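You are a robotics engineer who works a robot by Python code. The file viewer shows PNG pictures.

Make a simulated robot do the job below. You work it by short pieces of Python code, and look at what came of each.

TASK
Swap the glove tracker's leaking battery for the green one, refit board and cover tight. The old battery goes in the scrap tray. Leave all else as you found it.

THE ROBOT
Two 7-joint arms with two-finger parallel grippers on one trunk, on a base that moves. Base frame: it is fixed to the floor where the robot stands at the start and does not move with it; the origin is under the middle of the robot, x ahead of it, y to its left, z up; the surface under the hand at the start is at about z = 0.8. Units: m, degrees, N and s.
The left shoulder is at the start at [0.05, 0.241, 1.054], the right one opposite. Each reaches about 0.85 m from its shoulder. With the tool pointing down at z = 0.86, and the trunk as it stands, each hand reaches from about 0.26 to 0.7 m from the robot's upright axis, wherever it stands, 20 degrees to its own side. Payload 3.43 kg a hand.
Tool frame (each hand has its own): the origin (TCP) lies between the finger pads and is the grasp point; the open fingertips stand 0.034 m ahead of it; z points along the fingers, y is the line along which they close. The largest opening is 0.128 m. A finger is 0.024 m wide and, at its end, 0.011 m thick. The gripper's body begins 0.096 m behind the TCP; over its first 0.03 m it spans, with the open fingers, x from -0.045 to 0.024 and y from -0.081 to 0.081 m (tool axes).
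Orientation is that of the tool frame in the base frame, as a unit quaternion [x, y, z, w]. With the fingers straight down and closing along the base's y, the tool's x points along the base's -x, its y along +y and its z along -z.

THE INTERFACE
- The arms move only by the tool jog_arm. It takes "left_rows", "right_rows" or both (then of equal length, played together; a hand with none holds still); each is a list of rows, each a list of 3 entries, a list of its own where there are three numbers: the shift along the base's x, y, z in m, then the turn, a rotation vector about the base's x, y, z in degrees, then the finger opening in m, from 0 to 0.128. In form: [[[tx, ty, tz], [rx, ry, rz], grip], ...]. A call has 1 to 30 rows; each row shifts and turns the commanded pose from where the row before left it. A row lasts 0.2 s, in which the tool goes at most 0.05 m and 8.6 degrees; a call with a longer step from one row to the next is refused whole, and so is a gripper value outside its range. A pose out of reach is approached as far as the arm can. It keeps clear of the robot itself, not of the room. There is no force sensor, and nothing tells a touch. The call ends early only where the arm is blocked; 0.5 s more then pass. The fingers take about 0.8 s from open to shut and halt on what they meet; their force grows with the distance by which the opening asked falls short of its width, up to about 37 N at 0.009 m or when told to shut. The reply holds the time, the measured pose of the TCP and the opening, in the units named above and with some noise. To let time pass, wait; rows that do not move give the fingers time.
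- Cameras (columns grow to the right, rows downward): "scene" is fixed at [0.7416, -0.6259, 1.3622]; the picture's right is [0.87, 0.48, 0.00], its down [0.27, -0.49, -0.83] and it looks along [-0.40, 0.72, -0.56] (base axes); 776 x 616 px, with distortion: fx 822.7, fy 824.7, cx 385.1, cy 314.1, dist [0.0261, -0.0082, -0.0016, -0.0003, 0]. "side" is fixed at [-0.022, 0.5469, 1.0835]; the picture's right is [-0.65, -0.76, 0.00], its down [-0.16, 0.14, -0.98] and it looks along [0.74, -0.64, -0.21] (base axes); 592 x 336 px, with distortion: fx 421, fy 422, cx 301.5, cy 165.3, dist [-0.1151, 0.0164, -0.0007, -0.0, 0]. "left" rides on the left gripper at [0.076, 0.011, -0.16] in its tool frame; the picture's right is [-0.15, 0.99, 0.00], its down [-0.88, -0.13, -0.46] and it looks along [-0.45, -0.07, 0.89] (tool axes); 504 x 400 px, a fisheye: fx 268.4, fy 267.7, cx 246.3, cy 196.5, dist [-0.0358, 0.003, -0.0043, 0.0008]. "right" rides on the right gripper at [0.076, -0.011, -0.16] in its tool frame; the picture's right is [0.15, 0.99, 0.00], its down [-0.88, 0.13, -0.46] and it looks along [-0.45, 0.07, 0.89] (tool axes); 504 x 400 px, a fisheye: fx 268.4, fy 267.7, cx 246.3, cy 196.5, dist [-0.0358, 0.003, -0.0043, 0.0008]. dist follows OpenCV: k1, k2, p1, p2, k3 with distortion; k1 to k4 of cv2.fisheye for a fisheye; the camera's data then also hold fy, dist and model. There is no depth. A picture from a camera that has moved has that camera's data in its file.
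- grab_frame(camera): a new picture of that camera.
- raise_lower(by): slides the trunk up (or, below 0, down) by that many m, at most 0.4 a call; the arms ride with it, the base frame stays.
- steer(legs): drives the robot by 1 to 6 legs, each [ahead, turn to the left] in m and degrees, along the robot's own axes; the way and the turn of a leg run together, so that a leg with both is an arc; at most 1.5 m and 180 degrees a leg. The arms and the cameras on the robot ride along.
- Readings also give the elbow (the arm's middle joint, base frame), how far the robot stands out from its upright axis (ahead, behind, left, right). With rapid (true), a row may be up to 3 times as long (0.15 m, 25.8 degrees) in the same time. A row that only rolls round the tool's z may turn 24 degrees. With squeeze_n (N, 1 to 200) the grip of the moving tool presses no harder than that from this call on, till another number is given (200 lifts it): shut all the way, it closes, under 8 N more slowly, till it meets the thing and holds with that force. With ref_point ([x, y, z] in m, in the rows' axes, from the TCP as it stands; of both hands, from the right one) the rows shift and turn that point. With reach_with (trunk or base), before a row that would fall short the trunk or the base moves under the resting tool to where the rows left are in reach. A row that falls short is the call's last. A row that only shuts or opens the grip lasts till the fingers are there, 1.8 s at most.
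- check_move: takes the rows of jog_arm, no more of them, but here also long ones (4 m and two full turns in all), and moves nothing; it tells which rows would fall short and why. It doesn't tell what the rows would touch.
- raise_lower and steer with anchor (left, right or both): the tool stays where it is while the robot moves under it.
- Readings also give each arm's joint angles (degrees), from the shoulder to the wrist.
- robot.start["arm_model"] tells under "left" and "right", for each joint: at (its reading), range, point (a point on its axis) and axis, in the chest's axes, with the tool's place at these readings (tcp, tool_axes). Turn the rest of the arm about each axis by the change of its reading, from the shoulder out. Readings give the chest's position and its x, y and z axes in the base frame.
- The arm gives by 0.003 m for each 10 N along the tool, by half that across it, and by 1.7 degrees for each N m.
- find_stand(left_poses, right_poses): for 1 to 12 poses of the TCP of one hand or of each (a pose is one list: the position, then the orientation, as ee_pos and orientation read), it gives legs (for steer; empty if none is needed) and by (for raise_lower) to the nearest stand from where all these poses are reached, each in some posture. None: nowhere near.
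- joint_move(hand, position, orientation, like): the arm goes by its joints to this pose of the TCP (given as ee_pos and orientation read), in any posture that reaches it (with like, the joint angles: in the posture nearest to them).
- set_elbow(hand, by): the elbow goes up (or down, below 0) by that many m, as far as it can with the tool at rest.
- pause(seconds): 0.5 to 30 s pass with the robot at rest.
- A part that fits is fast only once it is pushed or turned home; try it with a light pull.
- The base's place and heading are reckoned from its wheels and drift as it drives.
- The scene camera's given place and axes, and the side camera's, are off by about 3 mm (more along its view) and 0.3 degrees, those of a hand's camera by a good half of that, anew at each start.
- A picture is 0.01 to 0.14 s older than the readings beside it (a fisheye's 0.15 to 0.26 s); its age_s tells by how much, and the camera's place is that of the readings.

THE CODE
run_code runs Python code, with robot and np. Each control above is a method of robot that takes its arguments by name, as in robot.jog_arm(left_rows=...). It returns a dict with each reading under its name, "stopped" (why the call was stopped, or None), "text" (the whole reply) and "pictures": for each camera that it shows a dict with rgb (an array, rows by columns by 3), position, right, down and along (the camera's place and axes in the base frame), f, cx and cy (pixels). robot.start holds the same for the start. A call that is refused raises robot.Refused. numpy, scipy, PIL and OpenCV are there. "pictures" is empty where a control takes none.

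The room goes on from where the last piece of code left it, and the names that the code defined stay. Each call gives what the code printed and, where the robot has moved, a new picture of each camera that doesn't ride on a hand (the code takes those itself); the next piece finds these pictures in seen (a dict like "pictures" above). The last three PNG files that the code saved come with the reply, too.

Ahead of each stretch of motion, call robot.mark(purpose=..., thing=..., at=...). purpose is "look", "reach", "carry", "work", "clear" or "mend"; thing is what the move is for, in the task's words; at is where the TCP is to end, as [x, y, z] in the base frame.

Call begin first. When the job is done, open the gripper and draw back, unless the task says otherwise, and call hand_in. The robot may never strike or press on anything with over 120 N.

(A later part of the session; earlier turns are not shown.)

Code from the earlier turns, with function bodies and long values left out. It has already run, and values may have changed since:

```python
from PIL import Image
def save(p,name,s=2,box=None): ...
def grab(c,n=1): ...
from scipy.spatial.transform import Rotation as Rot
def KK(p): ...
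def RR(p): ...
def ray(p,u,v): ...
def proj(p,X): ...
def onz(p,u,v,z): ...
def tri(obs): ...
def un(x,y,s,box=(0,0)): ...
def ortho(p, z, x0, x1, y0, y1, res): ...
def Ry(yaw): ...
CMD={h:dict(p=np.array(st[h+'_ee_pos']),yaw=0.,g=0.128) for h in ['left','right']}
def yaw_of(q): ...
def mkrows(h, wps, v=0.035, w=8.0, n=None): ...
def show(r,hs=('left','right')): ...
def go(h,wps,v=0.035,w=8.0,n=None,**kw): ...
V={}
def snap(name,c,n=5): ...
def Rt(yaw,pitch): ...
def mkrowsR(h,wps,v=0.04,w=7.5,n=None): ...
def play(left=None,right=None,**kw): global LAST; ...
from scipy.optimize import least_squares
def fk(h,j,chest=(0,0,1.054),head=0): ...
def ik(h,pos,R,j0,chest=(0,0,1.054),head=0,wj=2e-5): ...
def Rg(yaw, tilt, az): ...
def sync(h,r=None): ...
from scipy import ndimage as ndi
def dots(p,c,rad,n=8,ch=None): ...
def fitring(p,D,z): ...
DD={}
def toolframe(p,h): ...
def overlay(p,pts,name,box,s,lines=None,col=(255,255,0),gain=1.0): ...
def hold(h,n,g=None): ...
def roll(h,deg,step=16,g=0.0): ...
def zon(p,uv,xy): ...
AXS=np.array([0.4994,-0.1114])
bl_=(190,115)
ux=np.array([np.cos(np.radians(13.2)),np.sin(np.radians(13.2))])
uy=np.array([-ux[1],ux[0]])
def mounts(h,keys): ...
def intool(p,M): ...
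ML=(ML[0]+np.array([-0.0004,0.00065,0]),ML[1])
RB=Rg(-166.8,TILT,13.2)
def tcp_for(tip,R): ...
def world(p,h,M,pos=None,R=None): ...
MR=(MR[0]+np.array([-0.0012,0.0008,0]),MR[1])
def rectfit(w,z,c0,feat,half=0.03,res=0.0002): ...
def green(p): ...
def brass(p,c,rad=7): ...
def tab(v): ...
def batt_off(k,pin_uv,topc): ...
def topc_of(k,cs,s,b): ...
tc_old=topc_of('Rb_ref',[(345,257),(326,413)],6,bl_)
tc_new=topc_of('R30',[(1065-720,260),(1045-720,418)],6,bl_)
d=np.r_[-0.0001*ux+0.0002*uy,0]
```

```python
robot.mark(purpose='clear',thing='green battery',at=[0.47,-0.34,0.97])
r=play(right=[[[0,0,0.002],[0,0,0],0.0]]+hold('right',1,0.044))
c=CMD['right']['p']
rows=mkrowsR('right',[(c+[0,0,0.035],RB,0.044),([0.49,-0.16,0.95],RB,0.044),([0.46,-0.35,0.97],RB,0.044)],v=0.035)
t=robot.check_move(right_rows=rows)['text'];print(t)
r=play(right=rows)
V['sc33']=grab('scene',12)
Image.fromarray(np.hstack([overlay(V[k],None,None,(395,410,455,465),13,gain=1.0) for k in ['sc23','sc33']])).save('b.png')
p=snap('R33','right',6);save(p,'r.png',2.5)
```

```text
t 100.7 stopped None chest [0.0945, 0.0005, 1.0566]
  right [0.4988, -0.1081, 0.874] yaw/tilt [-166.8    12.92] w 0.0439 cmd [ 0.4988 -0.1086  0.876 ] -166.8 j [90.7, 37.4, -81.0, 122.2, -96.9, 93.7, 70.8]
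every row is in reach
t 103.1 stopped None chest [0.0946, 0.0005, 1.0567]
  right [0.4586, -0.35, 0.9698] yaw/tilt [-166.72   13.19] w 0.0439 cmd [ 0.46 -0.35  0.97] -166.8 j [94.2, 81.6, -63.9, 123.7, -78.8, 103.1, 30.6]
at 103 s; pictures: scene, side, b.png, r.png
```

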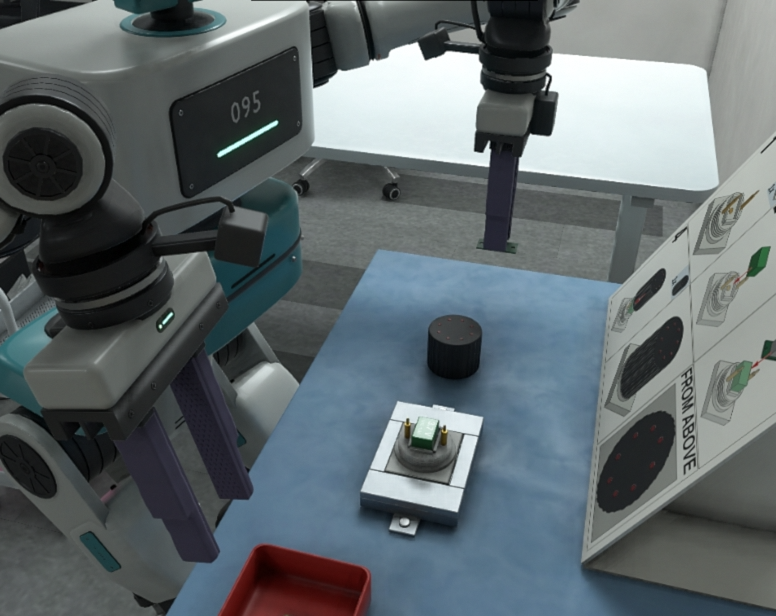

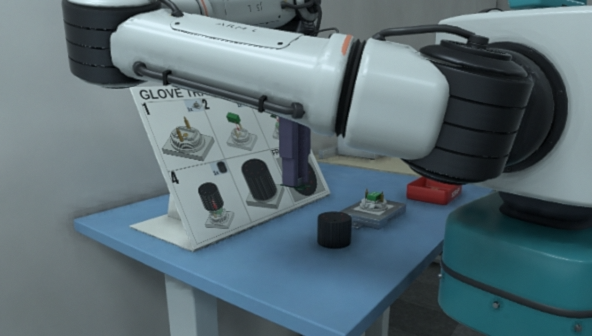

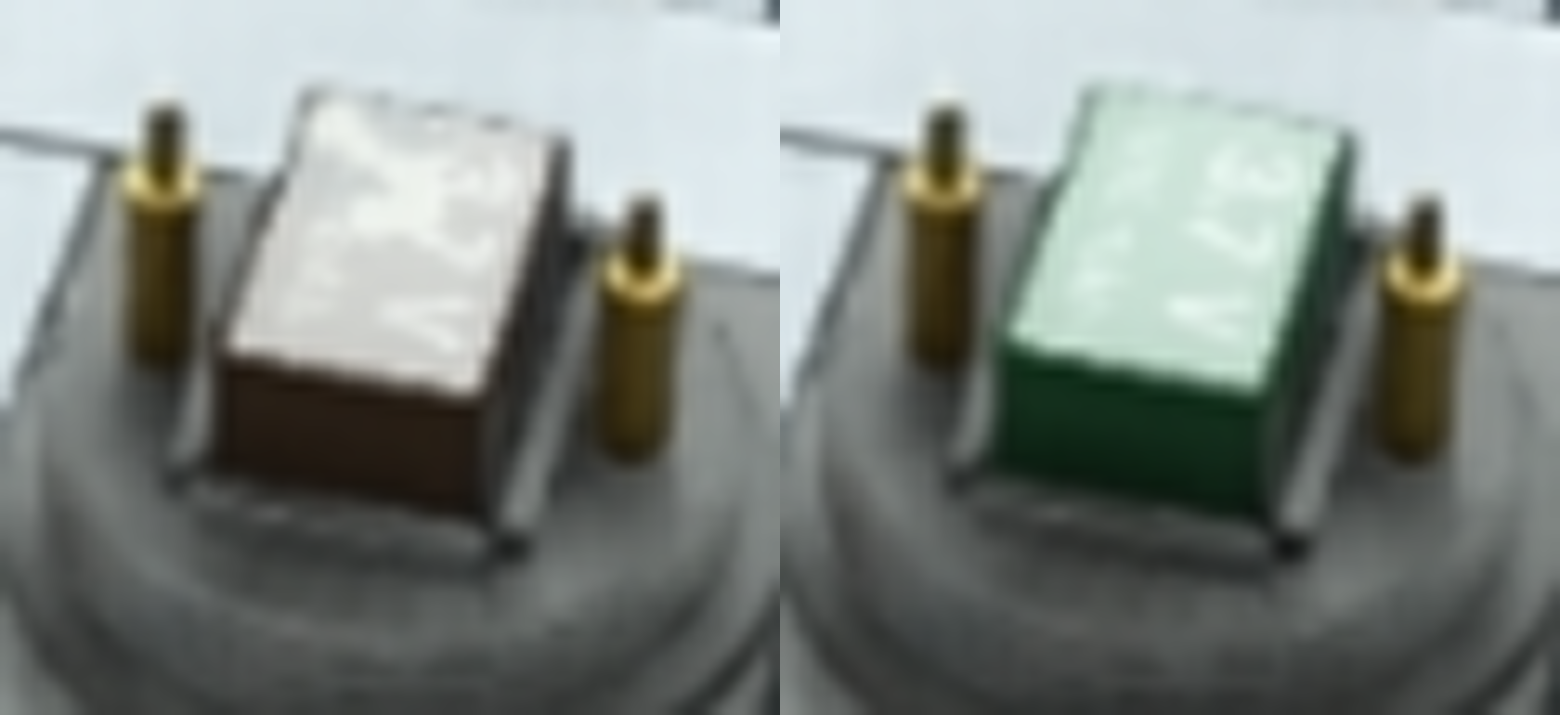

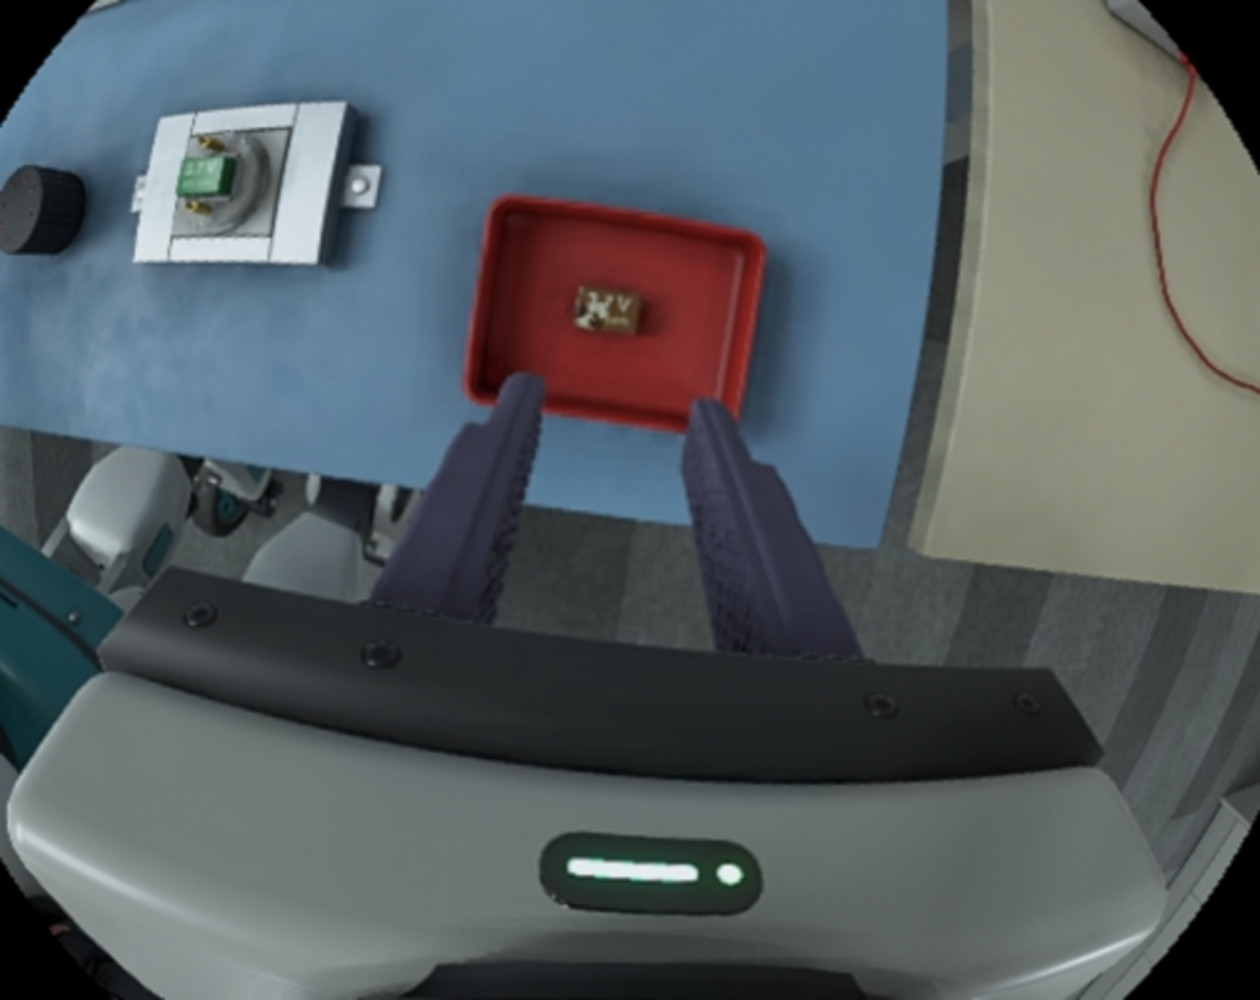

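```python
R=Ry(13.2);T=np.array([0.5038,-0.1086,0.0])
robot.mark(purpose='carry',thing='board',at=[0.5038,-0.1086,0.888])
rows=mkrowsR('left',[([0.497,-0.07,0.94],R,0),(T+[0,0,0.922],R,0)],v=0.035)+[[[0,0,-d],[0,0,0],0.0] for d in (0.009,0.008,0.005)]+hold('left',2,0.0)
r=play(left=rows)
snap('L34','left',12);V['sc34']=grab('scene',10)
Image.fromarray(np.hstack([overlay(V[k],None,None,(190,115,310,225),6,gain=1.6) for k in ['Lb_ref2','L34']])).save('l.png')
Image.fromarray(np.hstack([overlay(V[k],None,None,(378,400,470,492),8,gain=1.3) for k in ['scb_ref2','sc34']])).save('b.png')
def planefit(kref,k,h,M,z,cen,maskfn):
    # shift of the TCP in picture k against picture kref, from the flat top of nest and base plate
    g=np.arange(-0.055,0.055,0.0005);U,W=np.meshgrid(g,g,indexing='ij');m=maskfn(U,W)
    pts=np.c_[cen+U[m][:,None]*ux+W[m][:,None]*uy,np.full(m.sum(),z)]
    def feat(p):
        a=np.log(p['rgb'].astype(np.float32).mean(2)+5);return ndi.gaussian_filter(a,0.7)-ndi.gaussian_filter(a,2.5)
    def samp(w,F,pts): uv=proj(w,pts);return ndi.map_coordinates(F,[uv[:,1],uv[:,0]],order=1)
    pr,Rr=toolframe(V[kref],h);A=samp(world(V[kref],h,M),feat(V[kref]),pts);F=feat(V[k]);p0,R0_=toolframe(V[k],h)
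    def f(a): return samp(world(V[k],h,M,p0+a[:3]/1e3,Rot.from_euler('z',a[3],degrees=True).as_matrix()@R0_),F,pts)-A
    best=min((least_squares(f,[dx,dy,0,0],loss='soft_l1',f_scale=0.03,diff_step=None,x_scale=1) for dx in(-1,1) for dy in (-1,1)),key=lambda s:s.cost)
    d=p0+best.x[:3]/1e3-pr
    return np.r_[tab(d),d[2]*1e3,best.x[3]+yaw_of(V[k]['tcp'][h][1])[0]-yaw_of(V[kref]['tcp'][h][1])[0]].round(2),round(best.cost,2)
mk=lambda U,W:((np.maximum(abs(U),abs(W))>0.029)&(np.hypot(U,W)>0.031)&(U<-0.003)&(U>-0.048)&(abs(W)<0.045))
for k in ['L22','Lb_ref2','L34']: print(k,planefit('Lb_ref',k,'left',ML,0.816,np.array([0.504,-0.108]),mk))
```

```text
t 106.0 stopped None chest [0.0957, 0.001, 1.0533]
  left [0.5025, -0.1069, 0.9008] yaw/tilt [12.97  0.36] w 0.0158 cmd [ 0.5038 -0.1086  0.9   ] 13.2 j [101.4, -6.3, -87.9, 75.2, -79.0, 93.4, -84.8]
L22 (array([-0.24,  0.23,  4.44,  0.07]), np.float64(1.49))
Lb_ref2 (array([ 0.7 ,  0.19, 10.66, -0.01]), np.float64(1.81))
L34 (array([ 0.37,  0.31, 11.63, -0.05]), np.float64(1.95))
at 106 s; pictures: scene, side, l.png, b.png
```

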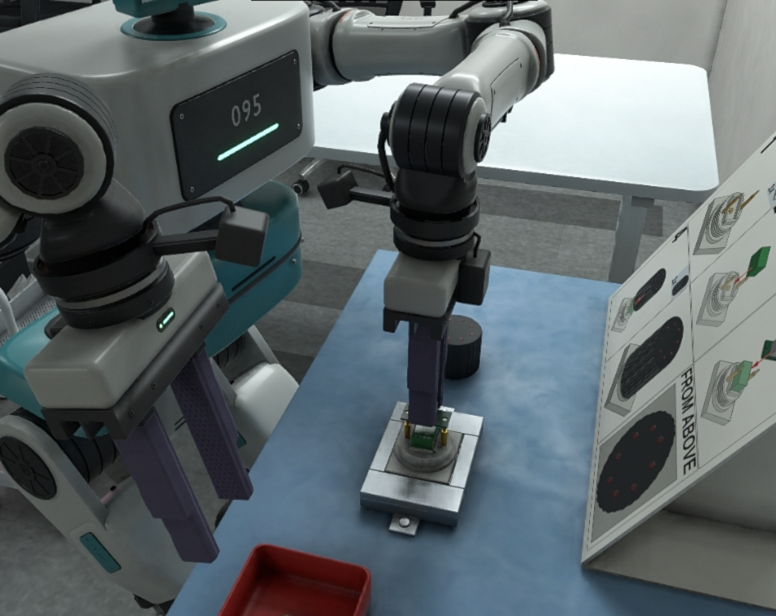

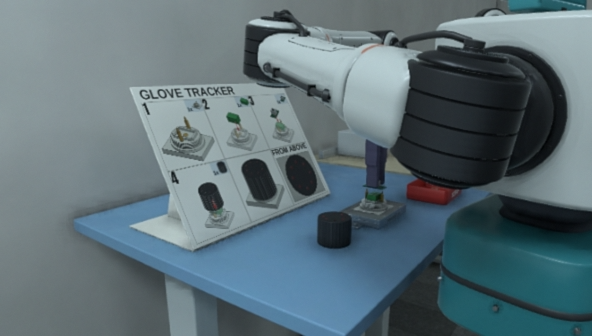

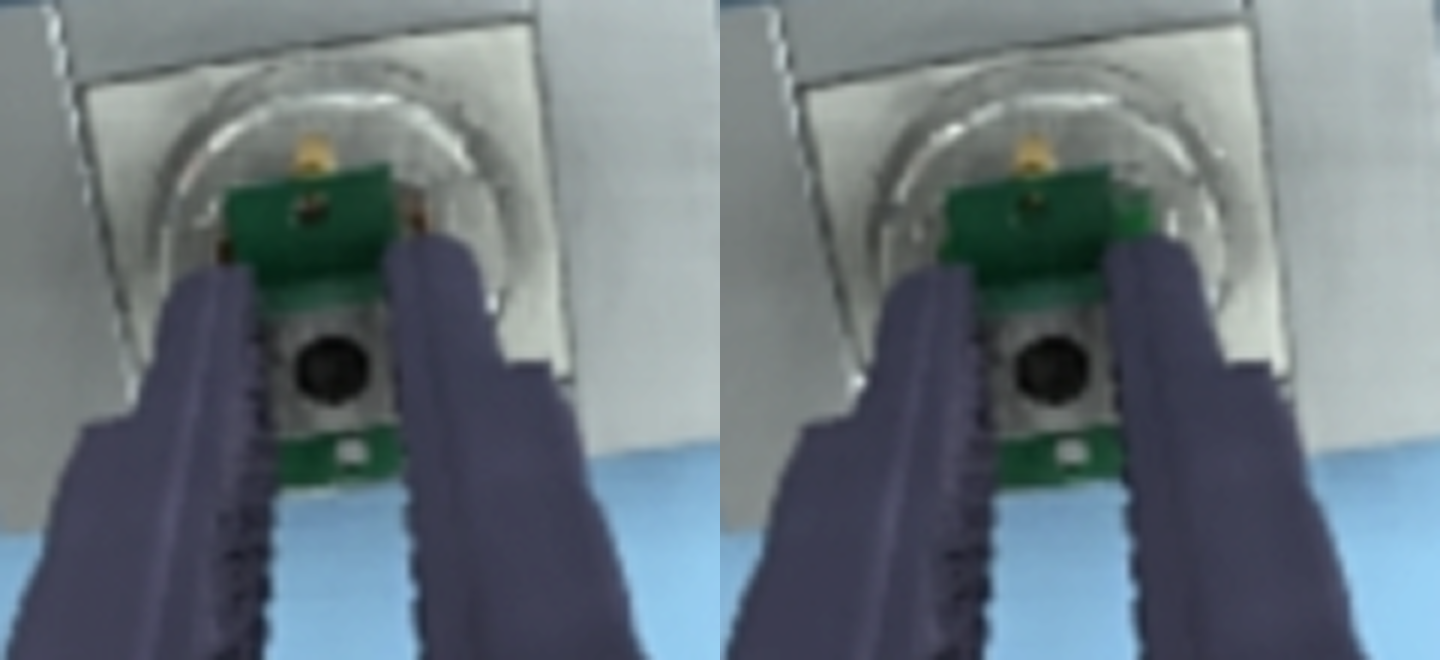

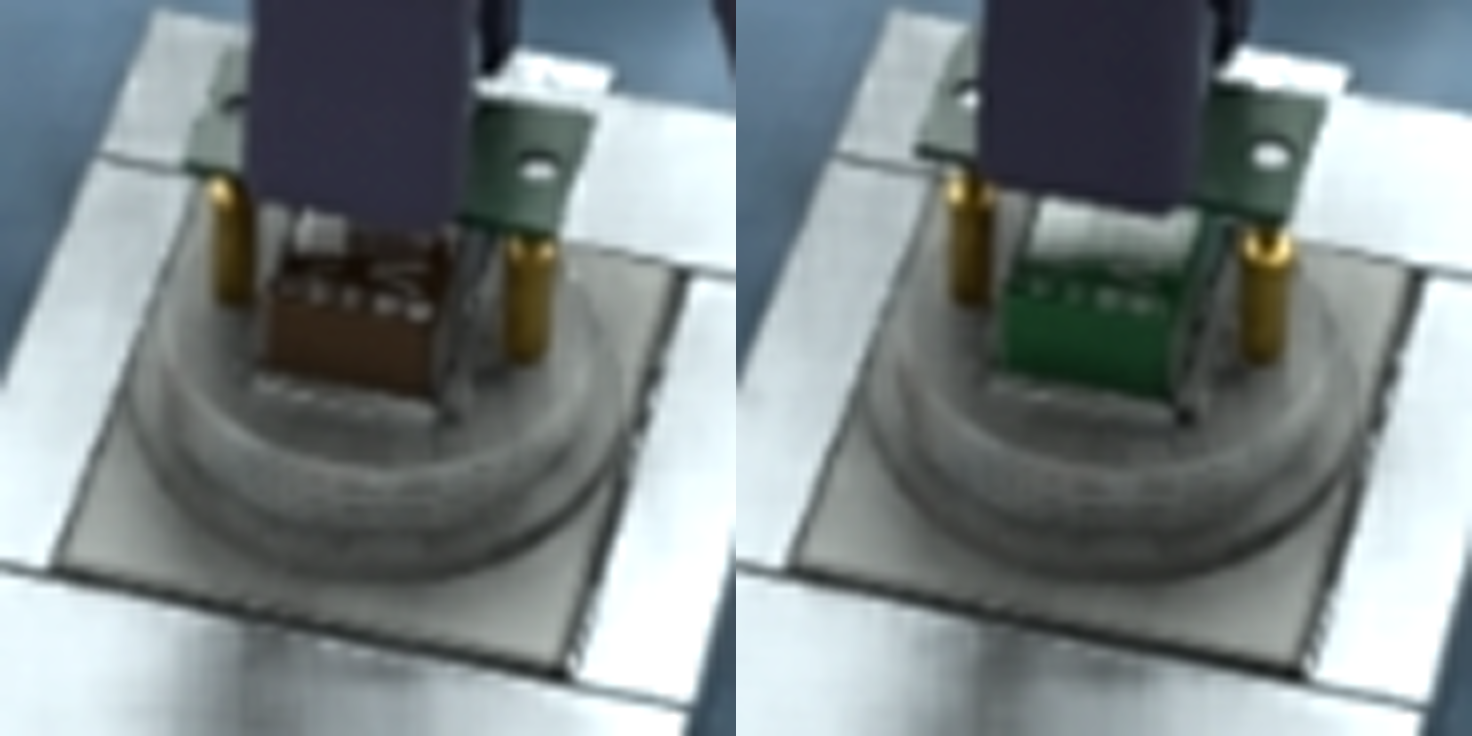

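```python
d=np.r_[-0.00035*ux-0.00025*uy,-0.004]
r=play(left=[[d.tolist(),[0,0,0],0.0]]+hold('left',2,0.0))
snap('L35','left',10);e,_=planefit('Lb_ref','L35','left',ML,0.816,np.array([0.504,-0.108]),mk);print(e)
if np.hypot(e[0],e[1])<0.6:
    robot.mark(purpose='work',thing='board',at=[0.5035,-0.1089,0.887])
    d=np.r_[-0.0005*(e[0]*ux+e[1]*uy),-0.002]
    r=play(left=[[d.tolist(),[0,0,0],0.0]]+[[[0,0,-0.002],[0,0,0],0.0]]*3+[[[0,0,-0.001],[0,0,0],0.0]]+hold('left',2,0.0))
    snap('L36','left',10);print(planefit('Lb_ref','L36','left',ML,0.816,np.array([0.504,-0.108]),mk))
    V['sc36']=grab('scene',10)
    Image.fromarray(np.hstack([overlay(V[k],None,None,(190,115,310,225),6,gain=1.6) for k in ['Lb_ref','L36']])).save('l.png')
    Image.fromarray(np.hstack([overlay(V[k],None,None,(378,400,470,492),8,gain=1.3) for k in ['scb_ref','sc36']])).save('b.png')
```

```text
t 106.7 stopped None chest [0.0957, 0.001, 1.0533]
  left [0.5031, -0.108, 0.8973] yaw/tilt [12.97  0.36] w 0.0158 cmd [ 0.5035 -0.1089  0.896 ] 13.2 j [101.0, -6.3, -88.2, 75.4, -79.2, 93.1, -84.7]
[ 0.12  0.53  8.52 -0.04]
t 108.2 stopped None chest [0.0956, 0.001, 1.0533]
  left [0.5024, -0.1066, 0.8885] yaw/tilt [13.1   0.36] w 0.0158 cmd [ 0.5035 -0.1092  0.887 ] 13.2 j [100.2, -6.2, -88.9, 75.9, -79.8, 92.3, -84.5]
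(array([-0.16,  0.67,  0.26,  0.03]), np.float64(1.34))
at 108 s; pictures: scene, side, l.png, b.png
```

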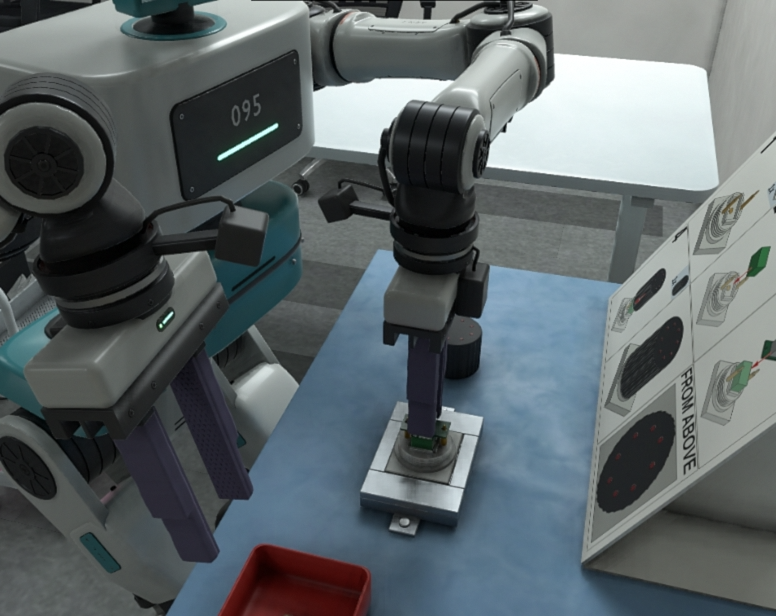

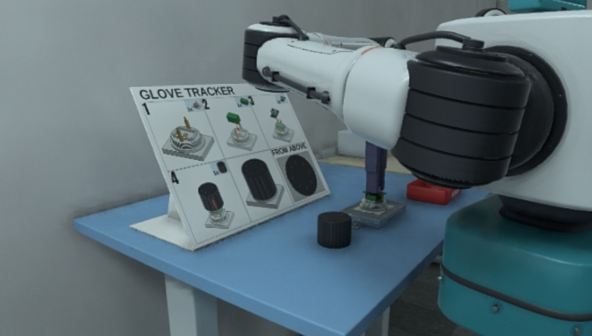

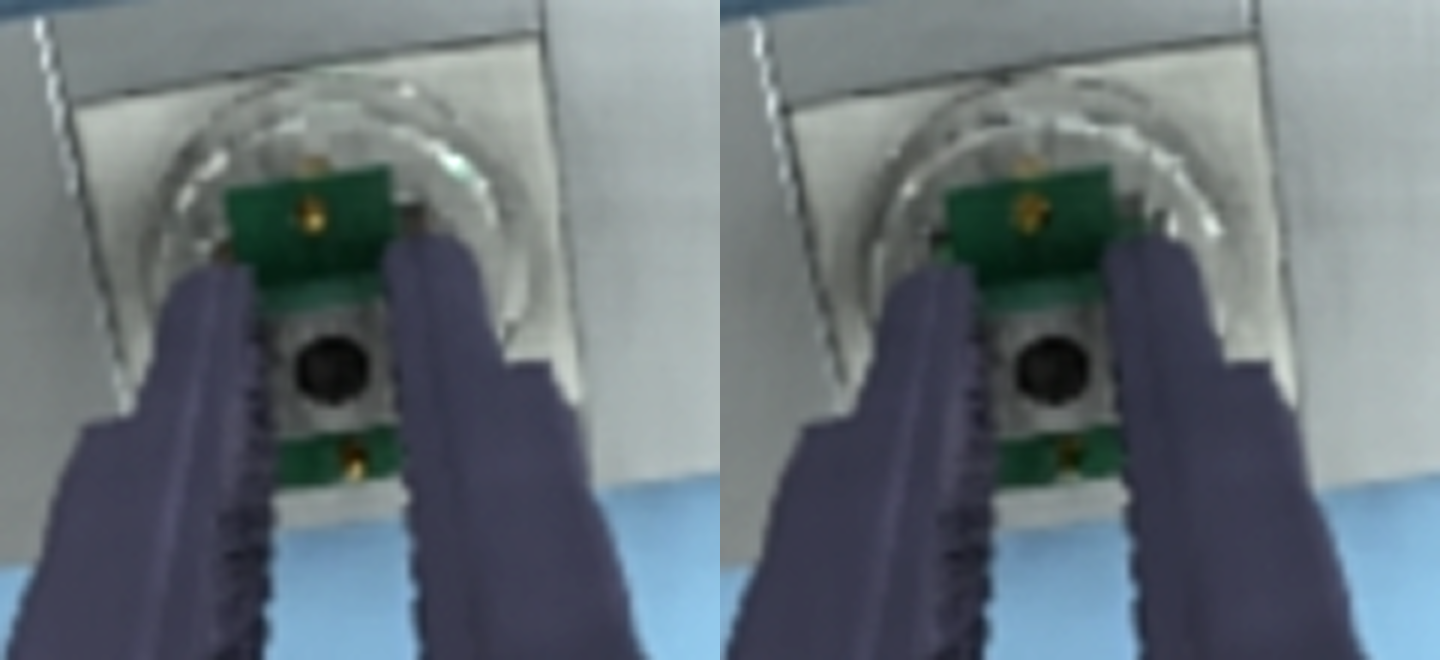

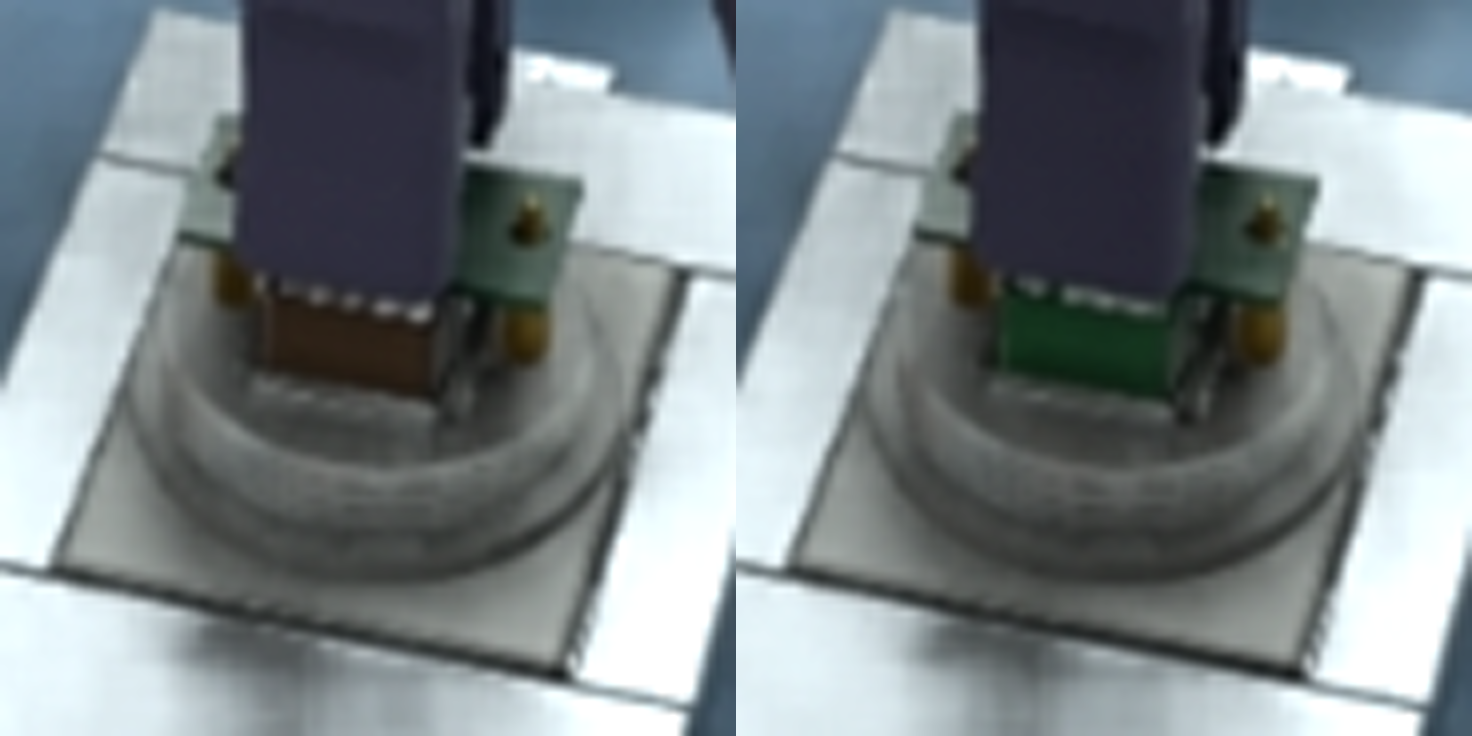

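```python
r=play(left=[[[0,-0.0002,-0.002],[0,0,0],0.0]]+hold('left',2,0.0))
snap('L37','left',8);print(planefit('Lb_ref','L37','left',ML,0.816,np.array([0.504,-0.108]),mk))
robot.mark(purpose='clear',thing='board',at=[0.5035,-0.109,0.915])
r=play(left=[[[0,0,0.0025],[0,0,0],0.0]]+hold('left',1,0.04))
# where the cover stands, from the right hand's and the scene's pictures
D=dots(V['L19'],DD['L4'].mean(0),40);print(fitring(world(V['L19'],'left',ML),D,0.848))
CMD['left']['yaw']=13.2
robot.mark(purpose='reach',thing='cover',at=[0.4608,0.052,0.845])
c=CMD['left']['p']
rows=mkrows('left',[(c+[0,0,0.028],13.2,0.04),([0.495,-0.07,0.925],45,0.06),([0.462,0.045,0.91],110,0.078),([0.4605,0.051,0.892],130,0.078)],v=0.03,w=7.8)
print(len(rows),robot.check_move(left_rows=rows+[[[0,0,-0.047],[0,0,0],0.078],[[0,0,0.08],[0,0,20],0.078],[[0.043,-0.159,0],[0,0,110],0.078],[[0,0,-0.05],[0,0,6],0.078]])['text'])
```

```text
t 108.9 stopped None chest [0.0954, 0.001, 1.0533]
  left [0.5024, -0.1066, 0.8885] yaw/tilt [13.1   0.36] w 0.0158 cmd [ 0.5035 -0.1094  0.885 ] 13.2 j [100.2, -6.2, -88.9, 75.9, -79.9, 92.3, -84.5]
(array([-0.19,  0.63,  0.16,  0.04]), np.float64(1.42))
t 109.6 stopped None chest [0.0957, 0.001, 1.0532]
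  left [0.5023, -0.1066, 0.8883] yaw/tilt [13.1   0.36] w 0.0401 cmd [ 0.5035 -0.1094  0.8875] 13.2 j [100.2, -6.2, -88.9, 76.0, -79.8, 92.3, -84.4]
(array([0.461 , 0.0525, 0.848 ]), np.float64(0.0188172147803036), np.float64(0.00013533753983823363), np.float64(0.50103381560343))
17 every row is in reach
at 110 s; pictures: scene, side
```

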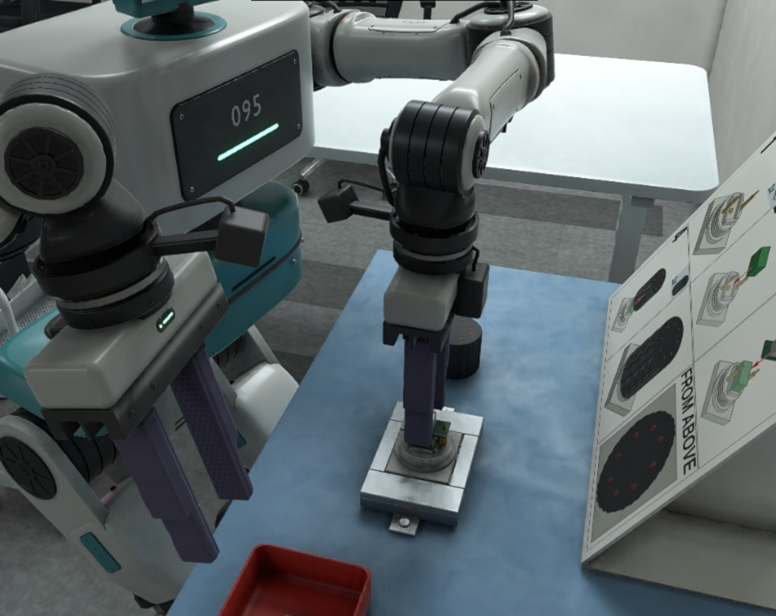

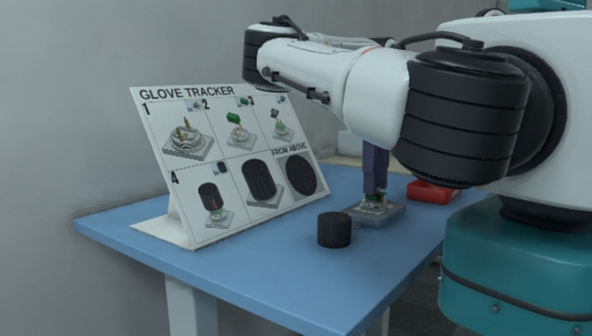

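```python
for a in rows[-7:]: a[2]=0.078
r=play(left=rows+hold('left',2,0.078))
p=snap('L38','left',8);save(p,'l.png',2.5);w=world(p,'left',ML)
D=dots(p,proj(w,[0.461,0.0525,0.848])[0],33);print(fitring(w,D,0.848))
V['sc38']=grab('scene',12)
Image.fromarray(np.hstack([overlay(V[k],None,None,(392,400,458,465),11,gain=1.0) for k in ['sc19','sc38']])).save('b.png')
```

```text
t 113.5 stopped None chest [0.0956, 0.0006, 1.053]
  left [0.4604, 0.0528, 0.8926] yaw/tilt [129.95   0.16] w 0.078 cmd [0.4605 0.051  0.892 ] 130.0 j [109.1, 24.4, -96.2, 111.8, -73.2, 85.1, 35.8]
(array([0.4616, 0.051 , 0.848 ]), np.float64(0.018823771112047187), np.float64(0.00013110095601398398), np.float64(0.6477088284773558))
at 114 s; pictures: scene, side, l.png, b.png
```

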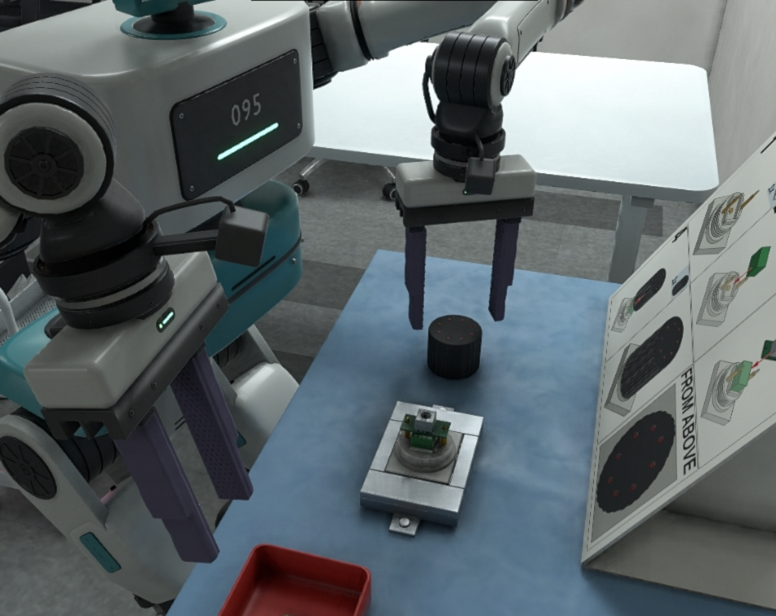

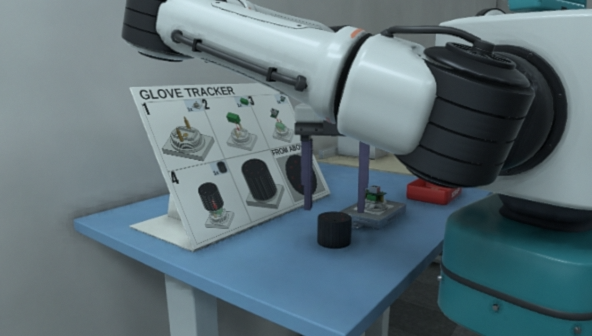

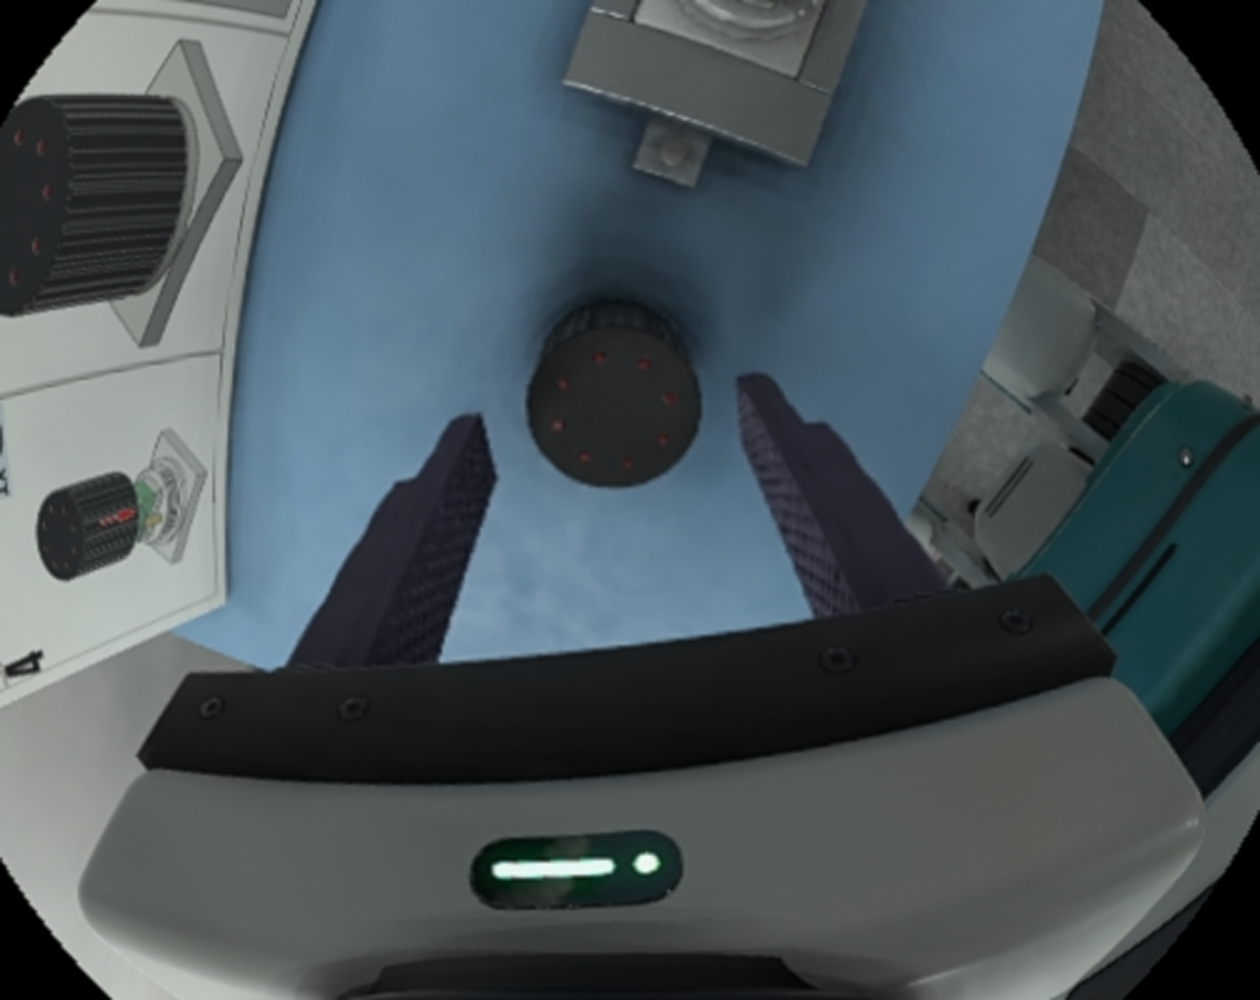

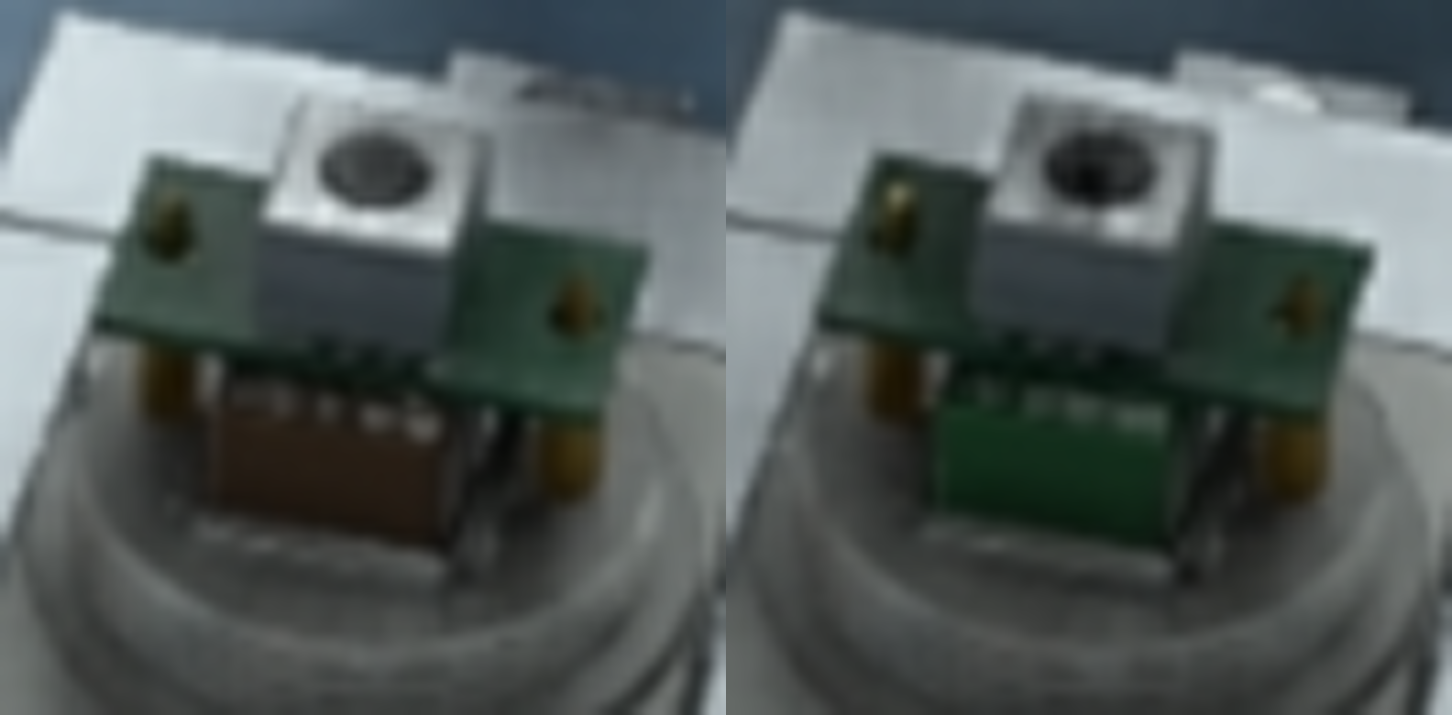

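```python
r=play(left=mkrows('left',[([0.4614,0.0497,0.8445],130,0.078)],v=0.016)+hold('left',1,0.0),squeeze_n=200)
def capc(k):
    q=intool(V[k],ML);D=dots(q,DD['L4'].mean(0),40)
    Q=np.array([onz(q,*d,-0.003) for d in D]);r_=np.linalg.norm(Q-Q.mean(0),axis=1).mean()
    z=ML[0][2]+(-0.003-ML[0][2])*0.01879/r_;Q=np.array([onz(q,*d,z) for d in D]);c=Q.mean(0)
    return c*1000,np.median(np.degrees(np.arctan2(*(Q-c).T[1::-1]))%45)
snap('L39','left',8);print(capc('L39'),[capc(k) for k in ['L4','L9','L10']])
assert 0.055<r['left_width']<0.059
robot.mark(purpose='carry',thing='cover',at=[0.5037,-0.108,0.876])
rows=mkrows('left',[([0.4614,0.0497,0.885],150,0),([0.47,0.02,0.925],185,0),([0.497,-0.09,0.93],250,0),([0.5037,-0.108,0.918],266,0)],v=0.03,w=7.8)+hold('left',2,0.0)
t=robot.check_move(left_rows=rows)['text'];print(len(rows),t)
if 'every row' in t:
    r=play(left=rows)
    p=snap('L40','left',10);save(p,'l.png',2.5);print(capc('L40'))
    V['sc40']=grab('scene',10);save(V['sc40'],'b.png',6,(350,340,500,500))
```

```text
t 115.8 stopped None chest [0.0944, 0.0016, 1.0554]
  left [0.462, 0.0519, 0.8457] yaw/tilt [129.95   0.16] w 0.0566 cmd [0.4614 0.0497 0.8445] 130.0 j [105.4, 23.4, -101.1, 112.9, -78.7, 80.0, 37.2]
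(array([-0.3868,  0.0688, -1.8597]), np.float64(39.127562149377674)) [(array([-0.908 ,  0.0347, -2.7623]), np.float64(12.369136055718343)), (array([-0.9169,  0.0658, -2.9109]), np.float64(42.9243114636549)), (array([-1.1607, -0.0115, -2.5192]), np.float64(42.85563099181495))]
21 every row is in reach
t 120.2 stopped None chest [0.094, -0.0003, 1.0531]
  left [0.503, -0.1068, 0.9187] yaw/tilt [-93.97   0.26] w 0.0566 cmd [ 0.5037 -0.108   0.918 ] 266.0 j [120.5, -8.7, -108.1, 74.6, -54.2, 78.7, 160.8]
(array([-0.074 , -0.0069, -2.1654]), np.float64(39.04903419173233))
at 120 s; pictures: scene, side, l.png, b.png
```

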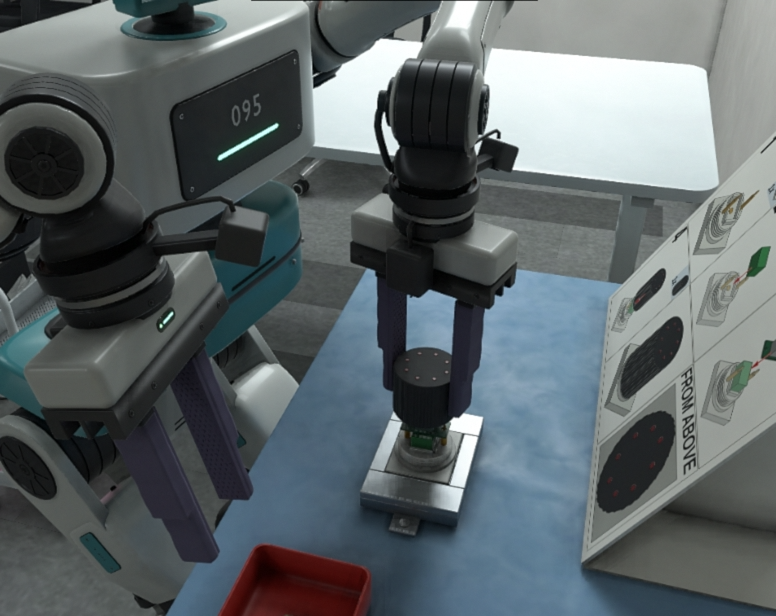

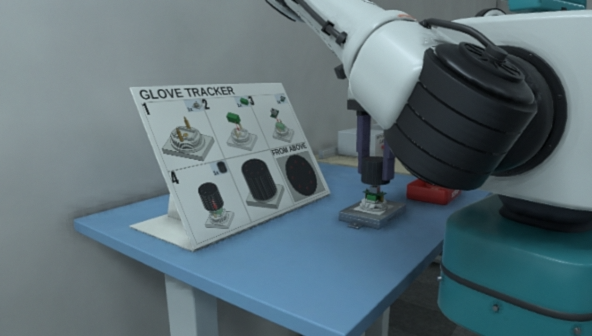

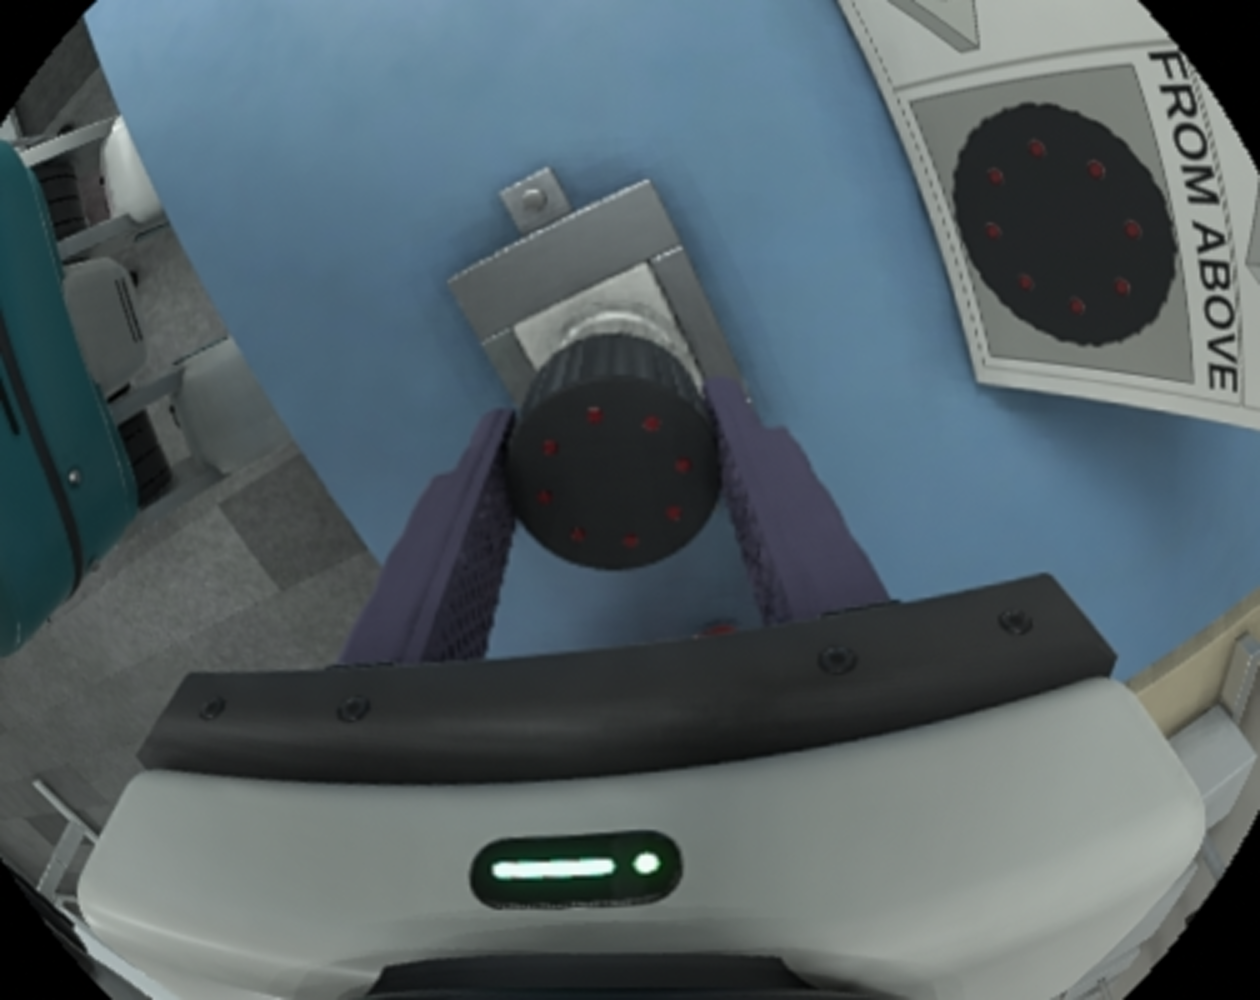

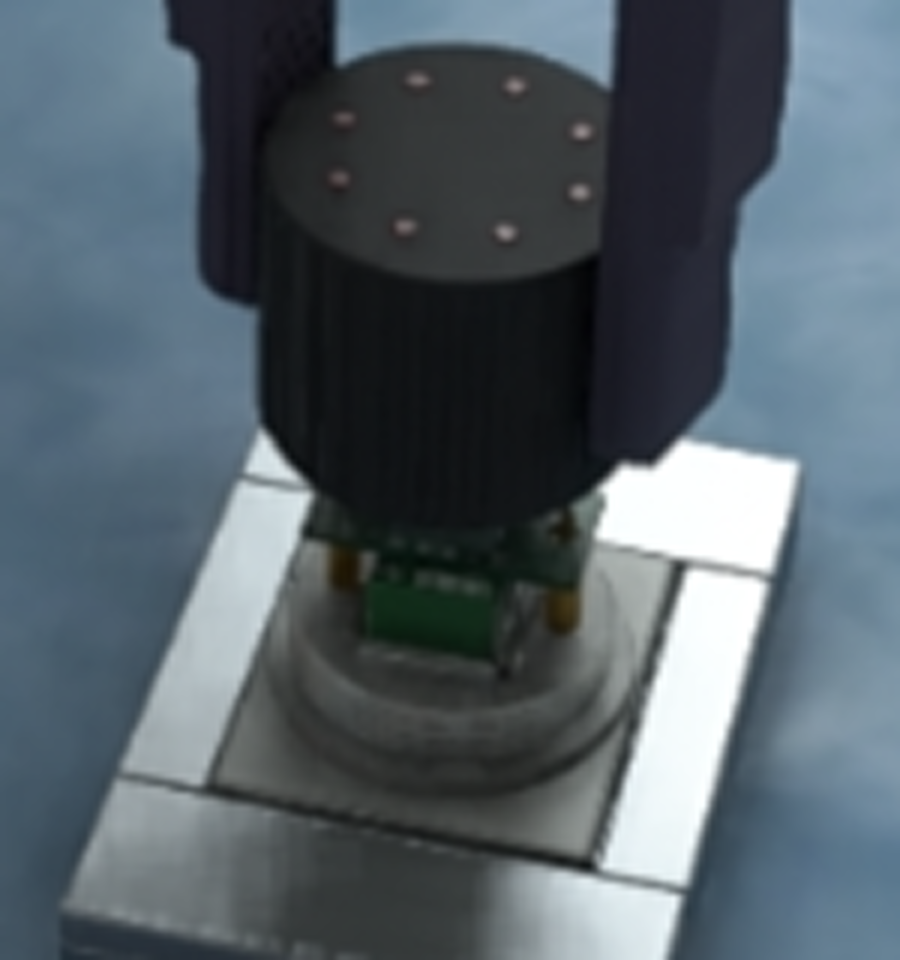

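```python
mk2=lambda U,W:((np.maximum(abs(U),abs(W))>0.033)&(W>0.022)&(abs(U)<0.05))
def capoff(k,kref):
    e,c=planefit(kref,k,'left',ML,0.816,np.array([0.504,-0.108]),mk2)
    a=toolframe(V[k],'left')[1]@capc(k)[0]-toolframe(V[kref],'left')[1]@capc(kref)[0]
    return (e[:3]+np.r_[tab(a/1e3),a[2]]).round(2),c
for kr in ['L10','L7','L9','L4']: print(kr,capoff('L40',kr))
def sdots(k,z):
    p=V[k];c=proj(p,[*AXS,z])[0];D=dots(p,c,26,ch=0.7);return fitring(p,D,z)
for k,z in [('scene0',0.871),('sc8',0.8729),('sc12',0.8747),('sc15',0.8766),('sc10',0.8765),('sc40',0.9208)]:
    c,r_,s,a=sdots(k,z);print(k,tab(c[:2]-AXS).round(2),round(r_*1e3,3),round(s*1e3,3),round(a,1))
print('board centre',tab(onz(V['sc38'],*un(1100-726,168,11,(392,400)),0.8647)[:2]-AXS))
```

```text
L10 (array([-1.07,  0.25, 45.18]), np.float64(2.07))
L7 (array([-1.05,  0.84, 46.13]), np.float64(2.91))
L9 (array([-0.46, -0.5 , 48.35]), np.float64(2.52))
L4 (array([-1.4 , -0.2 , 50.23]), np.float64(2.26))
scene0 [-0.01  0.  ] 18.845 0.048 13.2
sc8 [-0.23 -0.45] 18.914 0.059 27.8
sc12 [-0.44 -0.5 ] 18.91 0.061 43.2
sc15 [-0.43  0.11] 18.867 0.057 13.6
sc10 [-0.52 -0.74] 18.846 0.085 43.3
sc40 [-1.67  0.5 ] 18.796 0.138 1.4
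board centre [-0.6658 -0.2933]
at 120 s; pictures: none, as the robot has not moved
```

```python
d=np.r_[0.001*ux-0.0004*uy,0]
r=play(left=[[(d+[0,0,-0.007]).tolist(),[0,0,0],0.0],[[0,0,-0.008],[0,0,0],0.0],[[0,0,-0.004],[0,0,0],0.0]]+hold('left',2,0.0))
snap('L41','left',10);V['sc41']=grab('scene',10);save(V['sc41'],'b.png',6,(350,350,500,510))
for kr in ['L10','L7','L9','L4']: print(kr,capoff('L41',kr))
z=r['left_ee_pos'][2]+0.0021;c,r_,s,a=sdots('sc41',z);print(tab(c[:2]-AXS).round(2),r_,a)
```

```text
t 121.2 stopped None chest [0.094, -0.0003, 1.0531]
  left [0.5049, -0.1056, 0.9002] yaw/tilt [-94.05   0.11] w 0.0566 cmd [ 0.5048 -0.1082  0.899 ] 266.0 j [119.0, -9.0, -109.4, 75.5, -55.4, 76.6, 161.3]
L10 (array([ 0.32, -0.44, 25.85]), np.float64(2.26))
L7 (array([ 0.35,  0.12, 26.45]), np.float64(3.17))
L9 (array([ 0.9 , -1.23, 28.97]), np.float64(2.41))
L4 (array([-0.  , -0.92, 30.88]), np.float64(2.11))
[-0.69 -0.86] 0.018808242125309377 1.5034341585958009
at 121 s; pictures: scene, side, b.png
```

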